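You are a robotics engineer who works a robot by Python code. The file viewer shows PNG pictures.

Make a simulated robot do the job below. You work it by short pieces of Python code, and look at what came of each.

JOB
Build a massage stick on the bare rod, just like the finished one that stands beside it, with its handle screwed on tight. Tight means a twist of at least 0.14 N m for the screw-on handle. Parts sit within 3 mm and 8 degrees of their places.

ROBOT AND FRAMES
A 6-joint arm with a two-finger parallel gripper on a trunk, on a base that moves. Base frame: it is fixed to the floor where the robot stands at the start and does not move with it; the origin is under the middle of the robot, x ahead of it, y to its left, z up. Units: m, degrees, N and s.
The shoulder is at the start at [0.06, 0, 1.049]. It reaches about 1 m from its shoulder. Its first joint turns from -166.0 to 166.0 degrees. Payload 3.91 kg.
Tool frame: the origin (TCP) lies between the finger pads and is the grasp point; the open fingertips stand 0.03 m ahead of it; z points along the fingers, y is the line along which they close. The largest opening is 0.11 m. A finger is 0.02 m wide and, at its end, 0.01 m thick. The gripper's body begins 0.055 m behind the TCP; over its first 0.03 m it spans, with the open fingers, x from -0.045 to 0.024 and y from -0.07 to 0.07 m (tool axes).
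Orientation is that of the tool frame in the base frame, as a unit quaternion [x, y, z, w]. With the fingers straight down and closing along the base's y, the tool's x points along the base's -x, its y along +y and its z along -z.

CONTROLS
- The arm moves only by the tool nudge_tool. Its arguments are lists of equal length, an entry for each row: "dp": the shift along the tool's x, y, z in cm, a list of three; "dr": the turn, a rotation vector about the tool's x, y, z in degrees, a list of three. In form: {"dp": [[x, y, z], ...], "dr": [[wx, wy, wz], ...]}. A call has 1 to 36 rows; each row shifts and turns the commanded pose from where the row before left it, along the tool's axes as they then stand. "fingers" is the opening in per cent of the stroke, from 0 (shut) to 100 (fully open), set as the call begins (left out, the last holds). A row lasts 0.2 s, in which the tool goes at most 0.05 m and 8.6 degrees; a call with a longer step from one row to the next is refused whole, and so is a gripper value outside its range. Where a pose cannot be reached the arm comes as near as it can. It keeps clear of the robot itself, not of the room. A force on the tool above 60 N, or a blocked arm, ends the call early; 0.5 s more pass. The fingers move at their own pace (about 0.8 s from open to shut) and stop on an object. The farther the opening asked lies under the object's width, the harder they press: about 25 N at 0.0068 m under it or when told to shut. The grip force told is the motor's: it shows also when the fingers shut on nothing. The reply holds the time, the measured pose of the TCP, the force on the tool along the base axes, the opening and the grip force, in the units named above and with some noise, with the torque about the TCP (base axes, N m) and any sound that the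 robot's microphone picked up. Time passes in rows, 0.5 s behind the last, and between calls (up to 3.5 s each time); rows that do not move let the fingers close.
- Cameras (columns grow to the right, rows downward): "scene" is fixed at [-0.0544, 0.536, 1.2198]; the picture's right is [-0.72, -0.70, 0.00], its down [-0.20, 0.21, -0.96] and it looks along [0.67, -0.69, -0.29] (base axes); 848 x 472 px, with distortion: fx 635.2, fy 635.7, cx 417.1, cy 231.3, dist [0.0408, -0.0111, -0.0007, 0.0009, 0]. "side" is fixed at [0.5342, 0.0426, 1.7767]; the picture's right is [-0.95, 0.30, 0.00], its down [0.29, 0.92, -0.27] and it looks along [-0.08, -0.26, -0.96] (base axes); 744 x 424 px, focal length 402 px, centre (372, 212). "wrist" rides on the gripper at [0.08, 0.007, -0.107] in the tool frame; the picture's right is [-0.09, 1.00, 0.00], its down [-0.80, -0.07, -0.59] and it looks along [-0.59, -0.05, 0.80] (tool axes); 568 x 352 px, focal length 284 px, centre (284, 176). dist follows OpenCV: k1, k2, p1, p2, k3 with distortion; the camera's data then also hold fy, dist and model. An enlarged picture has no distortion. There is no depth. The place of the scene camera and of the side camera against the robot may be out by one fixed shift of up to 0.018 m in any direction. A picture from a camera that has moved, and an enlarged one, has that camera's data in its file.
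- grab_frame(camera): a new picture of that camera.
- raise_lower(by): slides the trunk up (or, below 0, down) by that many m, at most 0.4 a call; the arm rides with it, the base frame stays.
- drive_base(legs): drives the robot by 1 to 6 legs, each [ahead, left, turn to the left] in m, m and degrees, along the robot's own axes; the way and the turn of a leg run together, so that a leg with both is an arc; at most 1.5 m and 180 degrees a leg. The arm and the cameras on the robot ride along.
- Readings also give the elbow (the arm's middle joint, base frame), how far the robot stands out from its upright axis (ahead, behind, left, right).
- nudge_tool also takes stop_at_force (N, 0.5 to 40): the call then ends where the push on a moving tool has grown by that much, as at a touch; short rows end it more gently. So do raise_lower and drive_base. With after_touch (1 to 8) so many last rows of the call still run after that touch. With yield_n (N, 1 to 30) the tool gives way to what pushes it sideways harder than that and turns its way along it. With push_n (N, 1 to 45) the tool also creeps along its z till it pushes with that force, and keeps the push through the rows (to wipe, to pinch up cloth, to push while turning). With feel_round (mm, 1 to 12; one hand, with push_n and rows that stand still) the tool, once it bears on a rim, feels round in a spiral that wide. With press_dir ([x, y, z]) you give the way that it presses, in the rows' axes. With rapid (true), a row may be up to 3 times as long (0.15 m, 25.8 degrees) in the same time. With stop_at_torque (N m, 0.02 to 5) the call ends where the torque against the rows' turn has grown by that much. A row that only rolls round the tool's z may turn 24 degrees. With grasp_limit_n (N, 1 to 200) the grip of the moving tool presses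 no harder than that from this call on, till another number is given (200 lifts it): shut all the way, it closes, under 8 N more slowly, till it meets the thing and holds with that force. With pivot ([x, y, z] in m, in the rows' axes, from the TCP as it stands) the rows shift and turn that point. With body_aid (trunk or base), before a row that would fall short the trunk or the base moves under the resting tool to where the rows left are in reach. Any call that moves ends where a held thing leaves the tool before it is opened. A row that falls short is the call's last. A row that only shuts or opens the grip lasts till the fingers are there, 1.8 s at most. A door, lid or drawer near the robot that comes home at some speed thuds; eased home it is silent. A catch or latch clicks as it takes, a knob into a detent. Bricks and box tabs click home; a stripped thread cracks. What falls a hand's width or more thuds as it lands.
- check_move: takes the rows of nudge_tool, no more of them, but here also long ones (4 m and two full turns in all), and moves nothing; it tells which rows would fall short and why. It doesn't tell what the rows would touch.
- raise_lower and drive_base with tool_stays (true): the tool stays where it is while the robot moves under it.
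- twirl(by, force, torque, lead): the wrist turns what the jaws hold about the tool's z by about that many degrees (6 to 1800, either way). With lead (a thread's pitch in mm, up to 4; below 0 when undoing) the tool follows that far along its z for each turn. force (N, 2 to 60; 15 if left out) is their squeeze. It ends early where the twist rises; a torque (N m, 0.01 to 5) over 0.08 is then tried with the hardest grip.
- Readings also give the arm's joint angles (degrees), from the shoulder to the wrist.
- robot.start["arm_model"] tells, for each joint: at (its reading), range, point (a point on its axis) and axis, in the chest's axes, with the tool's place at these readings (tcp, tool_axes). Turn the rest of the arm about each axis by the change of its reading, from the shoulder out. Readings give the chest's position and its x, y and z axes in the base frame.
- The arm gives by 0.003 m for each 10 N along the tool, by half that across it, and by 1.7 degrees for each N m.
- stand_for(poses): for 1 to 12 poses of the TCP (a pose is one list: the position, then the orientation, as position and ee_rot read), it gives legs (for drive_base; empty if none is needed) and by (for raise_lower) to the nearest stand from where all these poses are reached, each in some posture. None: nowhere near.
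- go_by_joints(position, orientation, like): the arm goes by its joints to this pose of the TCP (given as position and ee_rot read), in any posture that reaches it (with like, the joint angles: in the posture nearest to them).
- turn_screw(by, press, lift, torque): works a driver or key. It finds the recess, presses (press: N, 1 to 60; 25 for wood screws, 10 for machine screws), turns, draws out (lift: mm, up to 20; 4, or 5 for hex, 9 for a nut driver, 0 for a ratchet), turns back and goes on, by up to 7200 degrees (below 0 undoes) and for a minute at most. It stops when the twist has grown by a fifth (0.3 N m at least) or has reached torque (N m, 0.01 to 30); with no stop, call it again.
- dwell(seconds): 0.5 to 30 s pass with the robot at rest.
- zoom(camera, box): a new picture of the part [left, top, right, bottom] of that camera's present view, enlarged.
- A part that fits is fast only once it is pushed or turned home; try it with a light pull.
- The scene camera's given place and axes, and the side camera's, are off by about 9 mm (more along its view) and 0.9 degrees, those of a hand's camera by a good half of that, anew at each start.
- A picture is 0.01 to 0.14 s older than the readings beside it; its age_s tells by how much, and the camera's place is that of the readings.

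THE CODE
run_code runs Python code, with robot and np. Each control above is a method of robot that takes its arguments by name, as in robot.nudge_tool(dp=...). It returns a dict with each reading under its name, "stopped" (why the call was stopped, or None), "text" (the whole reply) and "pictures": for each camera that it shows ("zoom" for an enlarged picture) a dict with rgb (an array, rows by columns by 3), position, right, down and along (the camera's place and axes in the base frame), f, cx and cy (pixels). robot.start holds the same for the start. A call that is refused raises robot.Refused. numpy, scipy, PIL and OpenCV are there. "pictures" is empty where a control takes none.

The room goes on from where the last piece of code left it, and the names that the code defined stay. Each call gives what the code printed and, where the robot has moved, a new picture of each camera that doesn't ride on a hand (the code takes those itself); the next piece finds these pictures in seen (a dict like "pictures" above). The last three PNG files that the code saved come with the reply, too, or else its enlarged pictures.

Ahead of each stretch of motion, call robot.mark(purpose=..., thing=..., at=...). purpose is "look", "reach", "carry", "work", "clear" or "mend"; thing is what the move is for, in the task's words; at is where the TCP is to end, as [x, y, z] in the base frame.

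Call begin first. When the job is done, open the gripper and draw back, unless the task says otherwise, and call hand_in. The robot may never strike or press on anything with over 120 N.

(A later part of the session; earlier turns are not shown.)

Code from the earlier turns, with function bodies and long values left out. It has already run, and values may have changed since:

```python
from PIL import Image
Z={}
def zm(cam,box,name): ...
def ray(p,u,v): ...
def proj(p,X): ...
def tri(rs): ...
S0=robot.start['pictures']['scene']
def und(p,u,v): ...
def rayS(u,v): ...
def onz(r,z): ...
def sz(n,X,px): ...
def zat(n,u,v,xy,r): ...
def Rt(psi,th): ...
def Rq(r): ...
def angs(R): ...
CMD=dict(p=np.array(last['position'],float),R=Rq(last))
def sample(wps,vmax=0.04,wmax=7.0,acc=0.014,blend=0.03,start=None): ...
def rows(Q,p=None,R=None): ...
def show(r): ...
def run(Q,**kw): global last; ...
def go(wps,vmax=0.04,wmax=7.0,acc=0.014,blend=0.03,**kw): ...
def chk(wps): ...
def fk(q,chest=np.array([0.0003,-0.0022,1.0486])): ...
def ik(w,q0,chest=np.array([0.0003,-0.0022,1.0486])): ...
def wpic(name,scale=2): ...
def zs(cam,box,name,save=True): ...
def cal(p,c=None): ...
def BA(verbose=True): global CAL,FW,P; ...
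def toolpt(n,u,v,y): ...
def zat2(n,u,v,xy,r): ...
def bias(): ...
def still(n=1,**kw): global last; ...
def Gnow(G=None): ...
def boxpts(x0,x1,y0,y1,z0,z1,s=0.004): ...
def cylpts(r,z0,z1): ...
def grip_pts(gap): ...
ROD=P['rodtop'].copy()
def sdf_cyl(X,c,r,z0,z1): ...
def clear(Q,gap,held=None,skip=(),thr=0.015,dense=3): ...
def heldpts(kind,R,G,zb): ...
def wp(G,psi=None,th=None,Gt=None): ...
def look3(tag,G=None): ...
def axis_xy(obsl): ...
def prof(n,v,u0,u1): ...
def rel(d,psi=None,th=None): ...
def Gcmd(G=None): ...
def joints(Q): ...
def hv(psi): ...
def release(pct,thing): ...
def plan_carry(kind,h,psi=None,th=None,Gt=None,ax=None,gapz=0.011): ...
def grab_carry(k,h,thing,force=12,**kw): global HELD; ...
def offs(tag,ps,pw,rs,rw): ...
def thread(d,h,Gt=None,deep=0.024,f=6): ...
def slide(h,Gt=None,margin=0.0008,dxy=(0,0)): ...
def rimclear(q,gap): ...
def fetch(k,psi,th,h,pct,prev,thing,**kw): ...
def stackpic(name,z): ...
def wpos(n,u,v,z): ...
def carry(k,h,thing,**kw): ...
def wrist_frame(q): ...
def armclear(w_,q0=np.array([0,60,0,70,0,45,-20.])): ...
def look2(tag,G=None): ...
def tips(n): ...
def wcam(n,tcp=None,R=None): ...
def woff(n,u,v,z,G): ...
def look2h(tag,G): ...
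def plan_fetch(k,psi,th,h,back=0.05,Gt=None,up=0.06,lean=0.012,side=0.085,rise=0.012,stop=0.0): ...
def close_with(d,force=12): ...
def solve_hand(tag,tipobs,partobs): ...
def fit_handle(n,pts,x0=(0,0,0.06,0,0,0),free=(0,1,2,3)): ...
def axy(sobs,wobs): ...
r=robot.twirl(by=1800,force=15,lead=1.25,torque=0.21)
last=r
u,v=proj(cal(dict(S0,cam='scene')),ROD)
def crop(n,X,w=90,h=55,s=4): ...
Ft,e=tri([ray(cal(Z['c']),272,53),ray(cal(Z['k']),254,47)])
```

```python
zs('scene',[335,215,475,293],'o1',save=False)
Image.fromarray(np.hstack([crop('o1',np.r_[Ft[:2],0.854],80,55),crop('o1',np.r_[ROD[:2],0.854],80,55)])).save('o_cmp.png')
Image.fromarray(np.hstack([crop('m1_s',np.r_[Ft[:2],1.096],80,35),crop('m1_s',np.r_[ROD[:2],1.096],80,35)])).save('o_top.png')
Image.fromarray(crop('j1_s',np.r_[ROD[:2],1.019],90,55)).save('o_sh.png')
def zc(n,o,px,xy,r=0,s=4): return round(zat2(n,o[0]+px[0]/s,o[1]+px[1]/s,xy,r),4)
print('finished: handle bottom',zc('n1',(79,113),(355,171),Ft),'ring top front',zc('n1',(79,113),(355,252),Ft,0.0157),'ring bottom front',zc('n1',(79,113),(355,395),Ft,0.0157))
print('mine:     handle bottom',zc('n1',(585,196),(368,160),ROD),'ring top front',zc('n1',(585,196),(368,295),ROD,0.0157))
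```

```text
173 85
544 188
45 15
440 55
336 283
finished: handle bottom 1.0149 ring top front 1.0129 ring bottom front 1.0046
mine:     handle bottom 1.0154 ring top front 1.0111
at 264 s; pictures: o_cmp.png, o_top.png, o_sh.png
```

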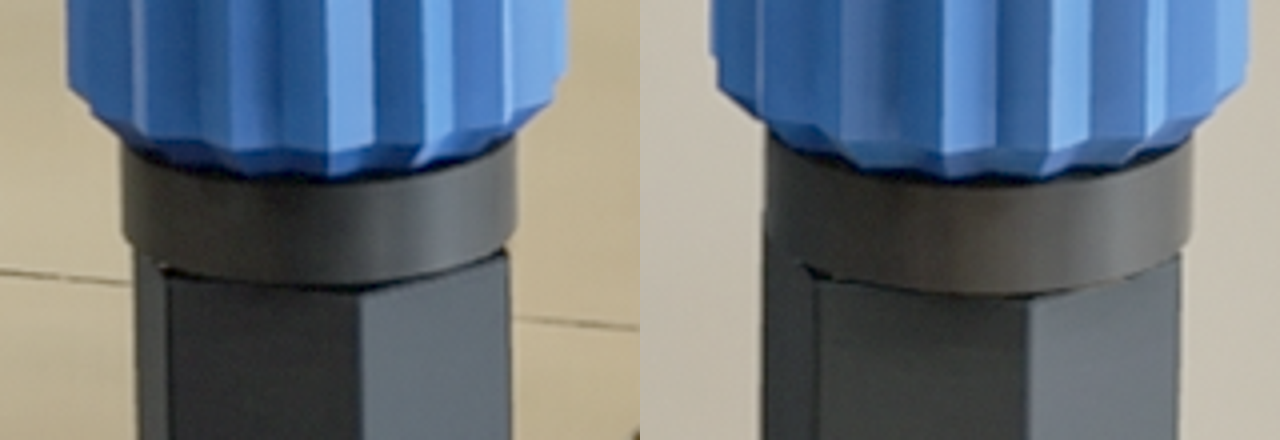

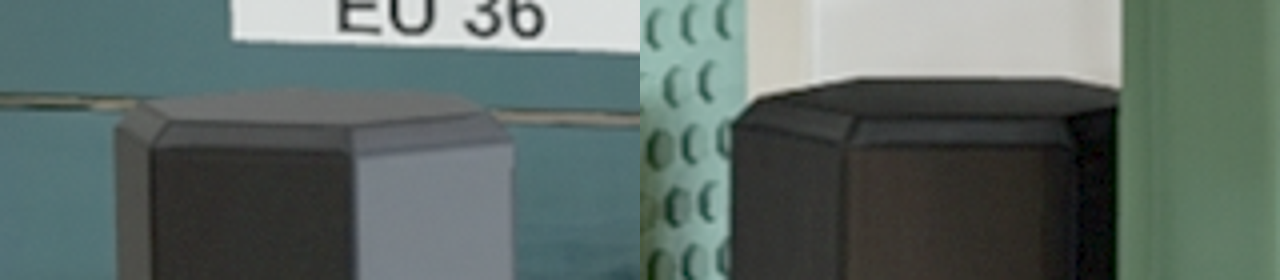

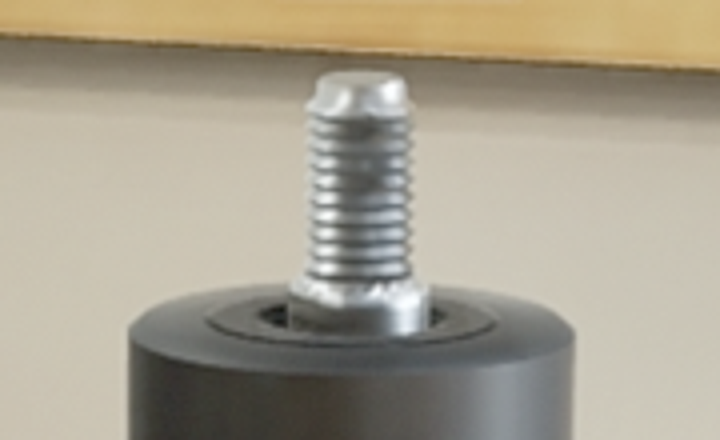

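```python
print('lower hex top: finished',zc('o1',(173,85),(360,292),Ft,0.0157),'mine',zc('o1',(544,188),(390,297),ROD,0.0152))
print('top chamfer lower edge: finished',zc('m1_s',(45,15),(355,151),Ft,0.0157),'mine',zc('m1_s',(440,55),(320,146),ROD,0.0138))
print('top centre: finished',zc('m1_s',(45,15),(315,108),Ft),'mine',zc('m1_s',(440,55),(322,99),ROD))
print('shoulder edge',zc('j1_s',(336,283),(358,291),ROD),'thread foot',zc('j1_s',(336,283),(358,277),ROD),'tip',zc('j1_s',(336,283),(360,78),ROD))
print('handle bottom at first rest',zat2('k1_s',423.5,333.5,ROD,0),'after 540',zat2('l1_s',427,340.5,ROD,0),'now',zat2('m1_s',518,381.5,ROD,0))
```

```text
lower hex top: finished 0.8529 mine 0.8535
top chamfer lower edge: finished 1.097 mine 1.0973
top centre: finished 1.0985 mine 1.0989
shoulder edge 1.0141 thread foot 1.0151 tip 1.0291
handle bottom at first rest 1.0203583664374682 after 540 1.0183877357279778 now 1.0152928392385667
at 264 s; pictures: none, as the robot has not moved
```

```python
CMD['p'],CMD['R']=np.array(last['position'],float),Rq(last);print(angs(CMD['R']))
W=[rel([0,0,0.078]),rel([-0.13,0.0,0.095])]
Q=sample(W,blend=0.018,acc=0.011);chk(Q)
robot.mark(purpose='clear',thing='handle',at=Q[-1,:3].tolist())
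run(Q,fingers=100)
zs('scene',[320,100,500,310],'z1');zs('scene',[345,150,475,260],'z2');zs('side',[150,170,440,410],'z3')
```

```text
[-82.4597   0.2808  -0.6682]
every row is in reach
t 266.0 p [0.5245, -0.2616, 1.1751] ang [-82.46   0.25   0.06] err mm [-0.6  0.5  1.1] F [-0.7, 1.1, 0.4] M [0.0, 0.0, -0.02] gap 0.1094 grip 0.0 stopped None
    joint angles: [22.4, 29.7, 0.0, 62.9, -0.2, 87.1, 60.0] | joints allow a turn about the tool's z of: [110.0, -230.0] | chest position: [0.0009, -0.0005, 1.0494]
at 266 s; pictures: scene, side, z1.png, z2.png, z3.png
```

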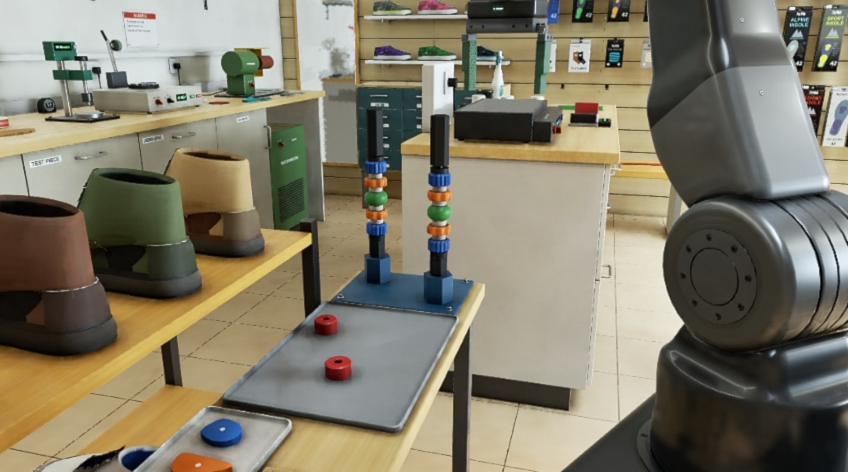

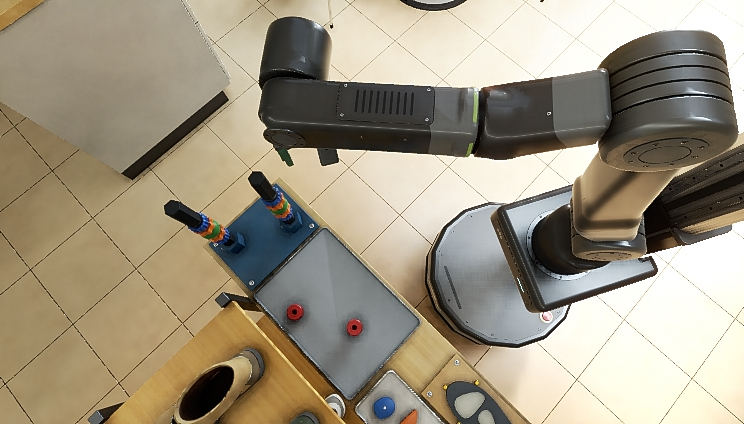

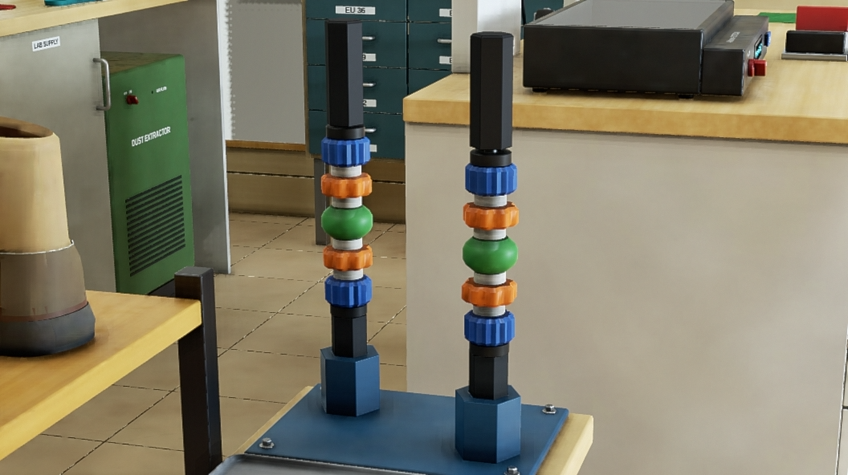

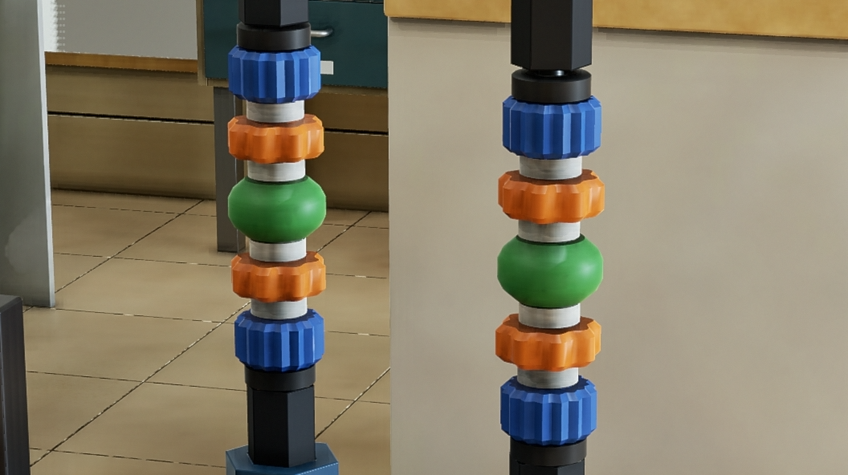

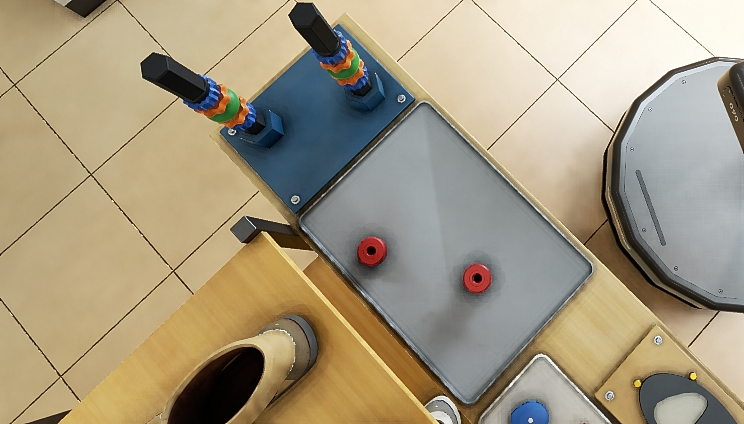

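Request:
hand_in()

```text
Handed in.
```

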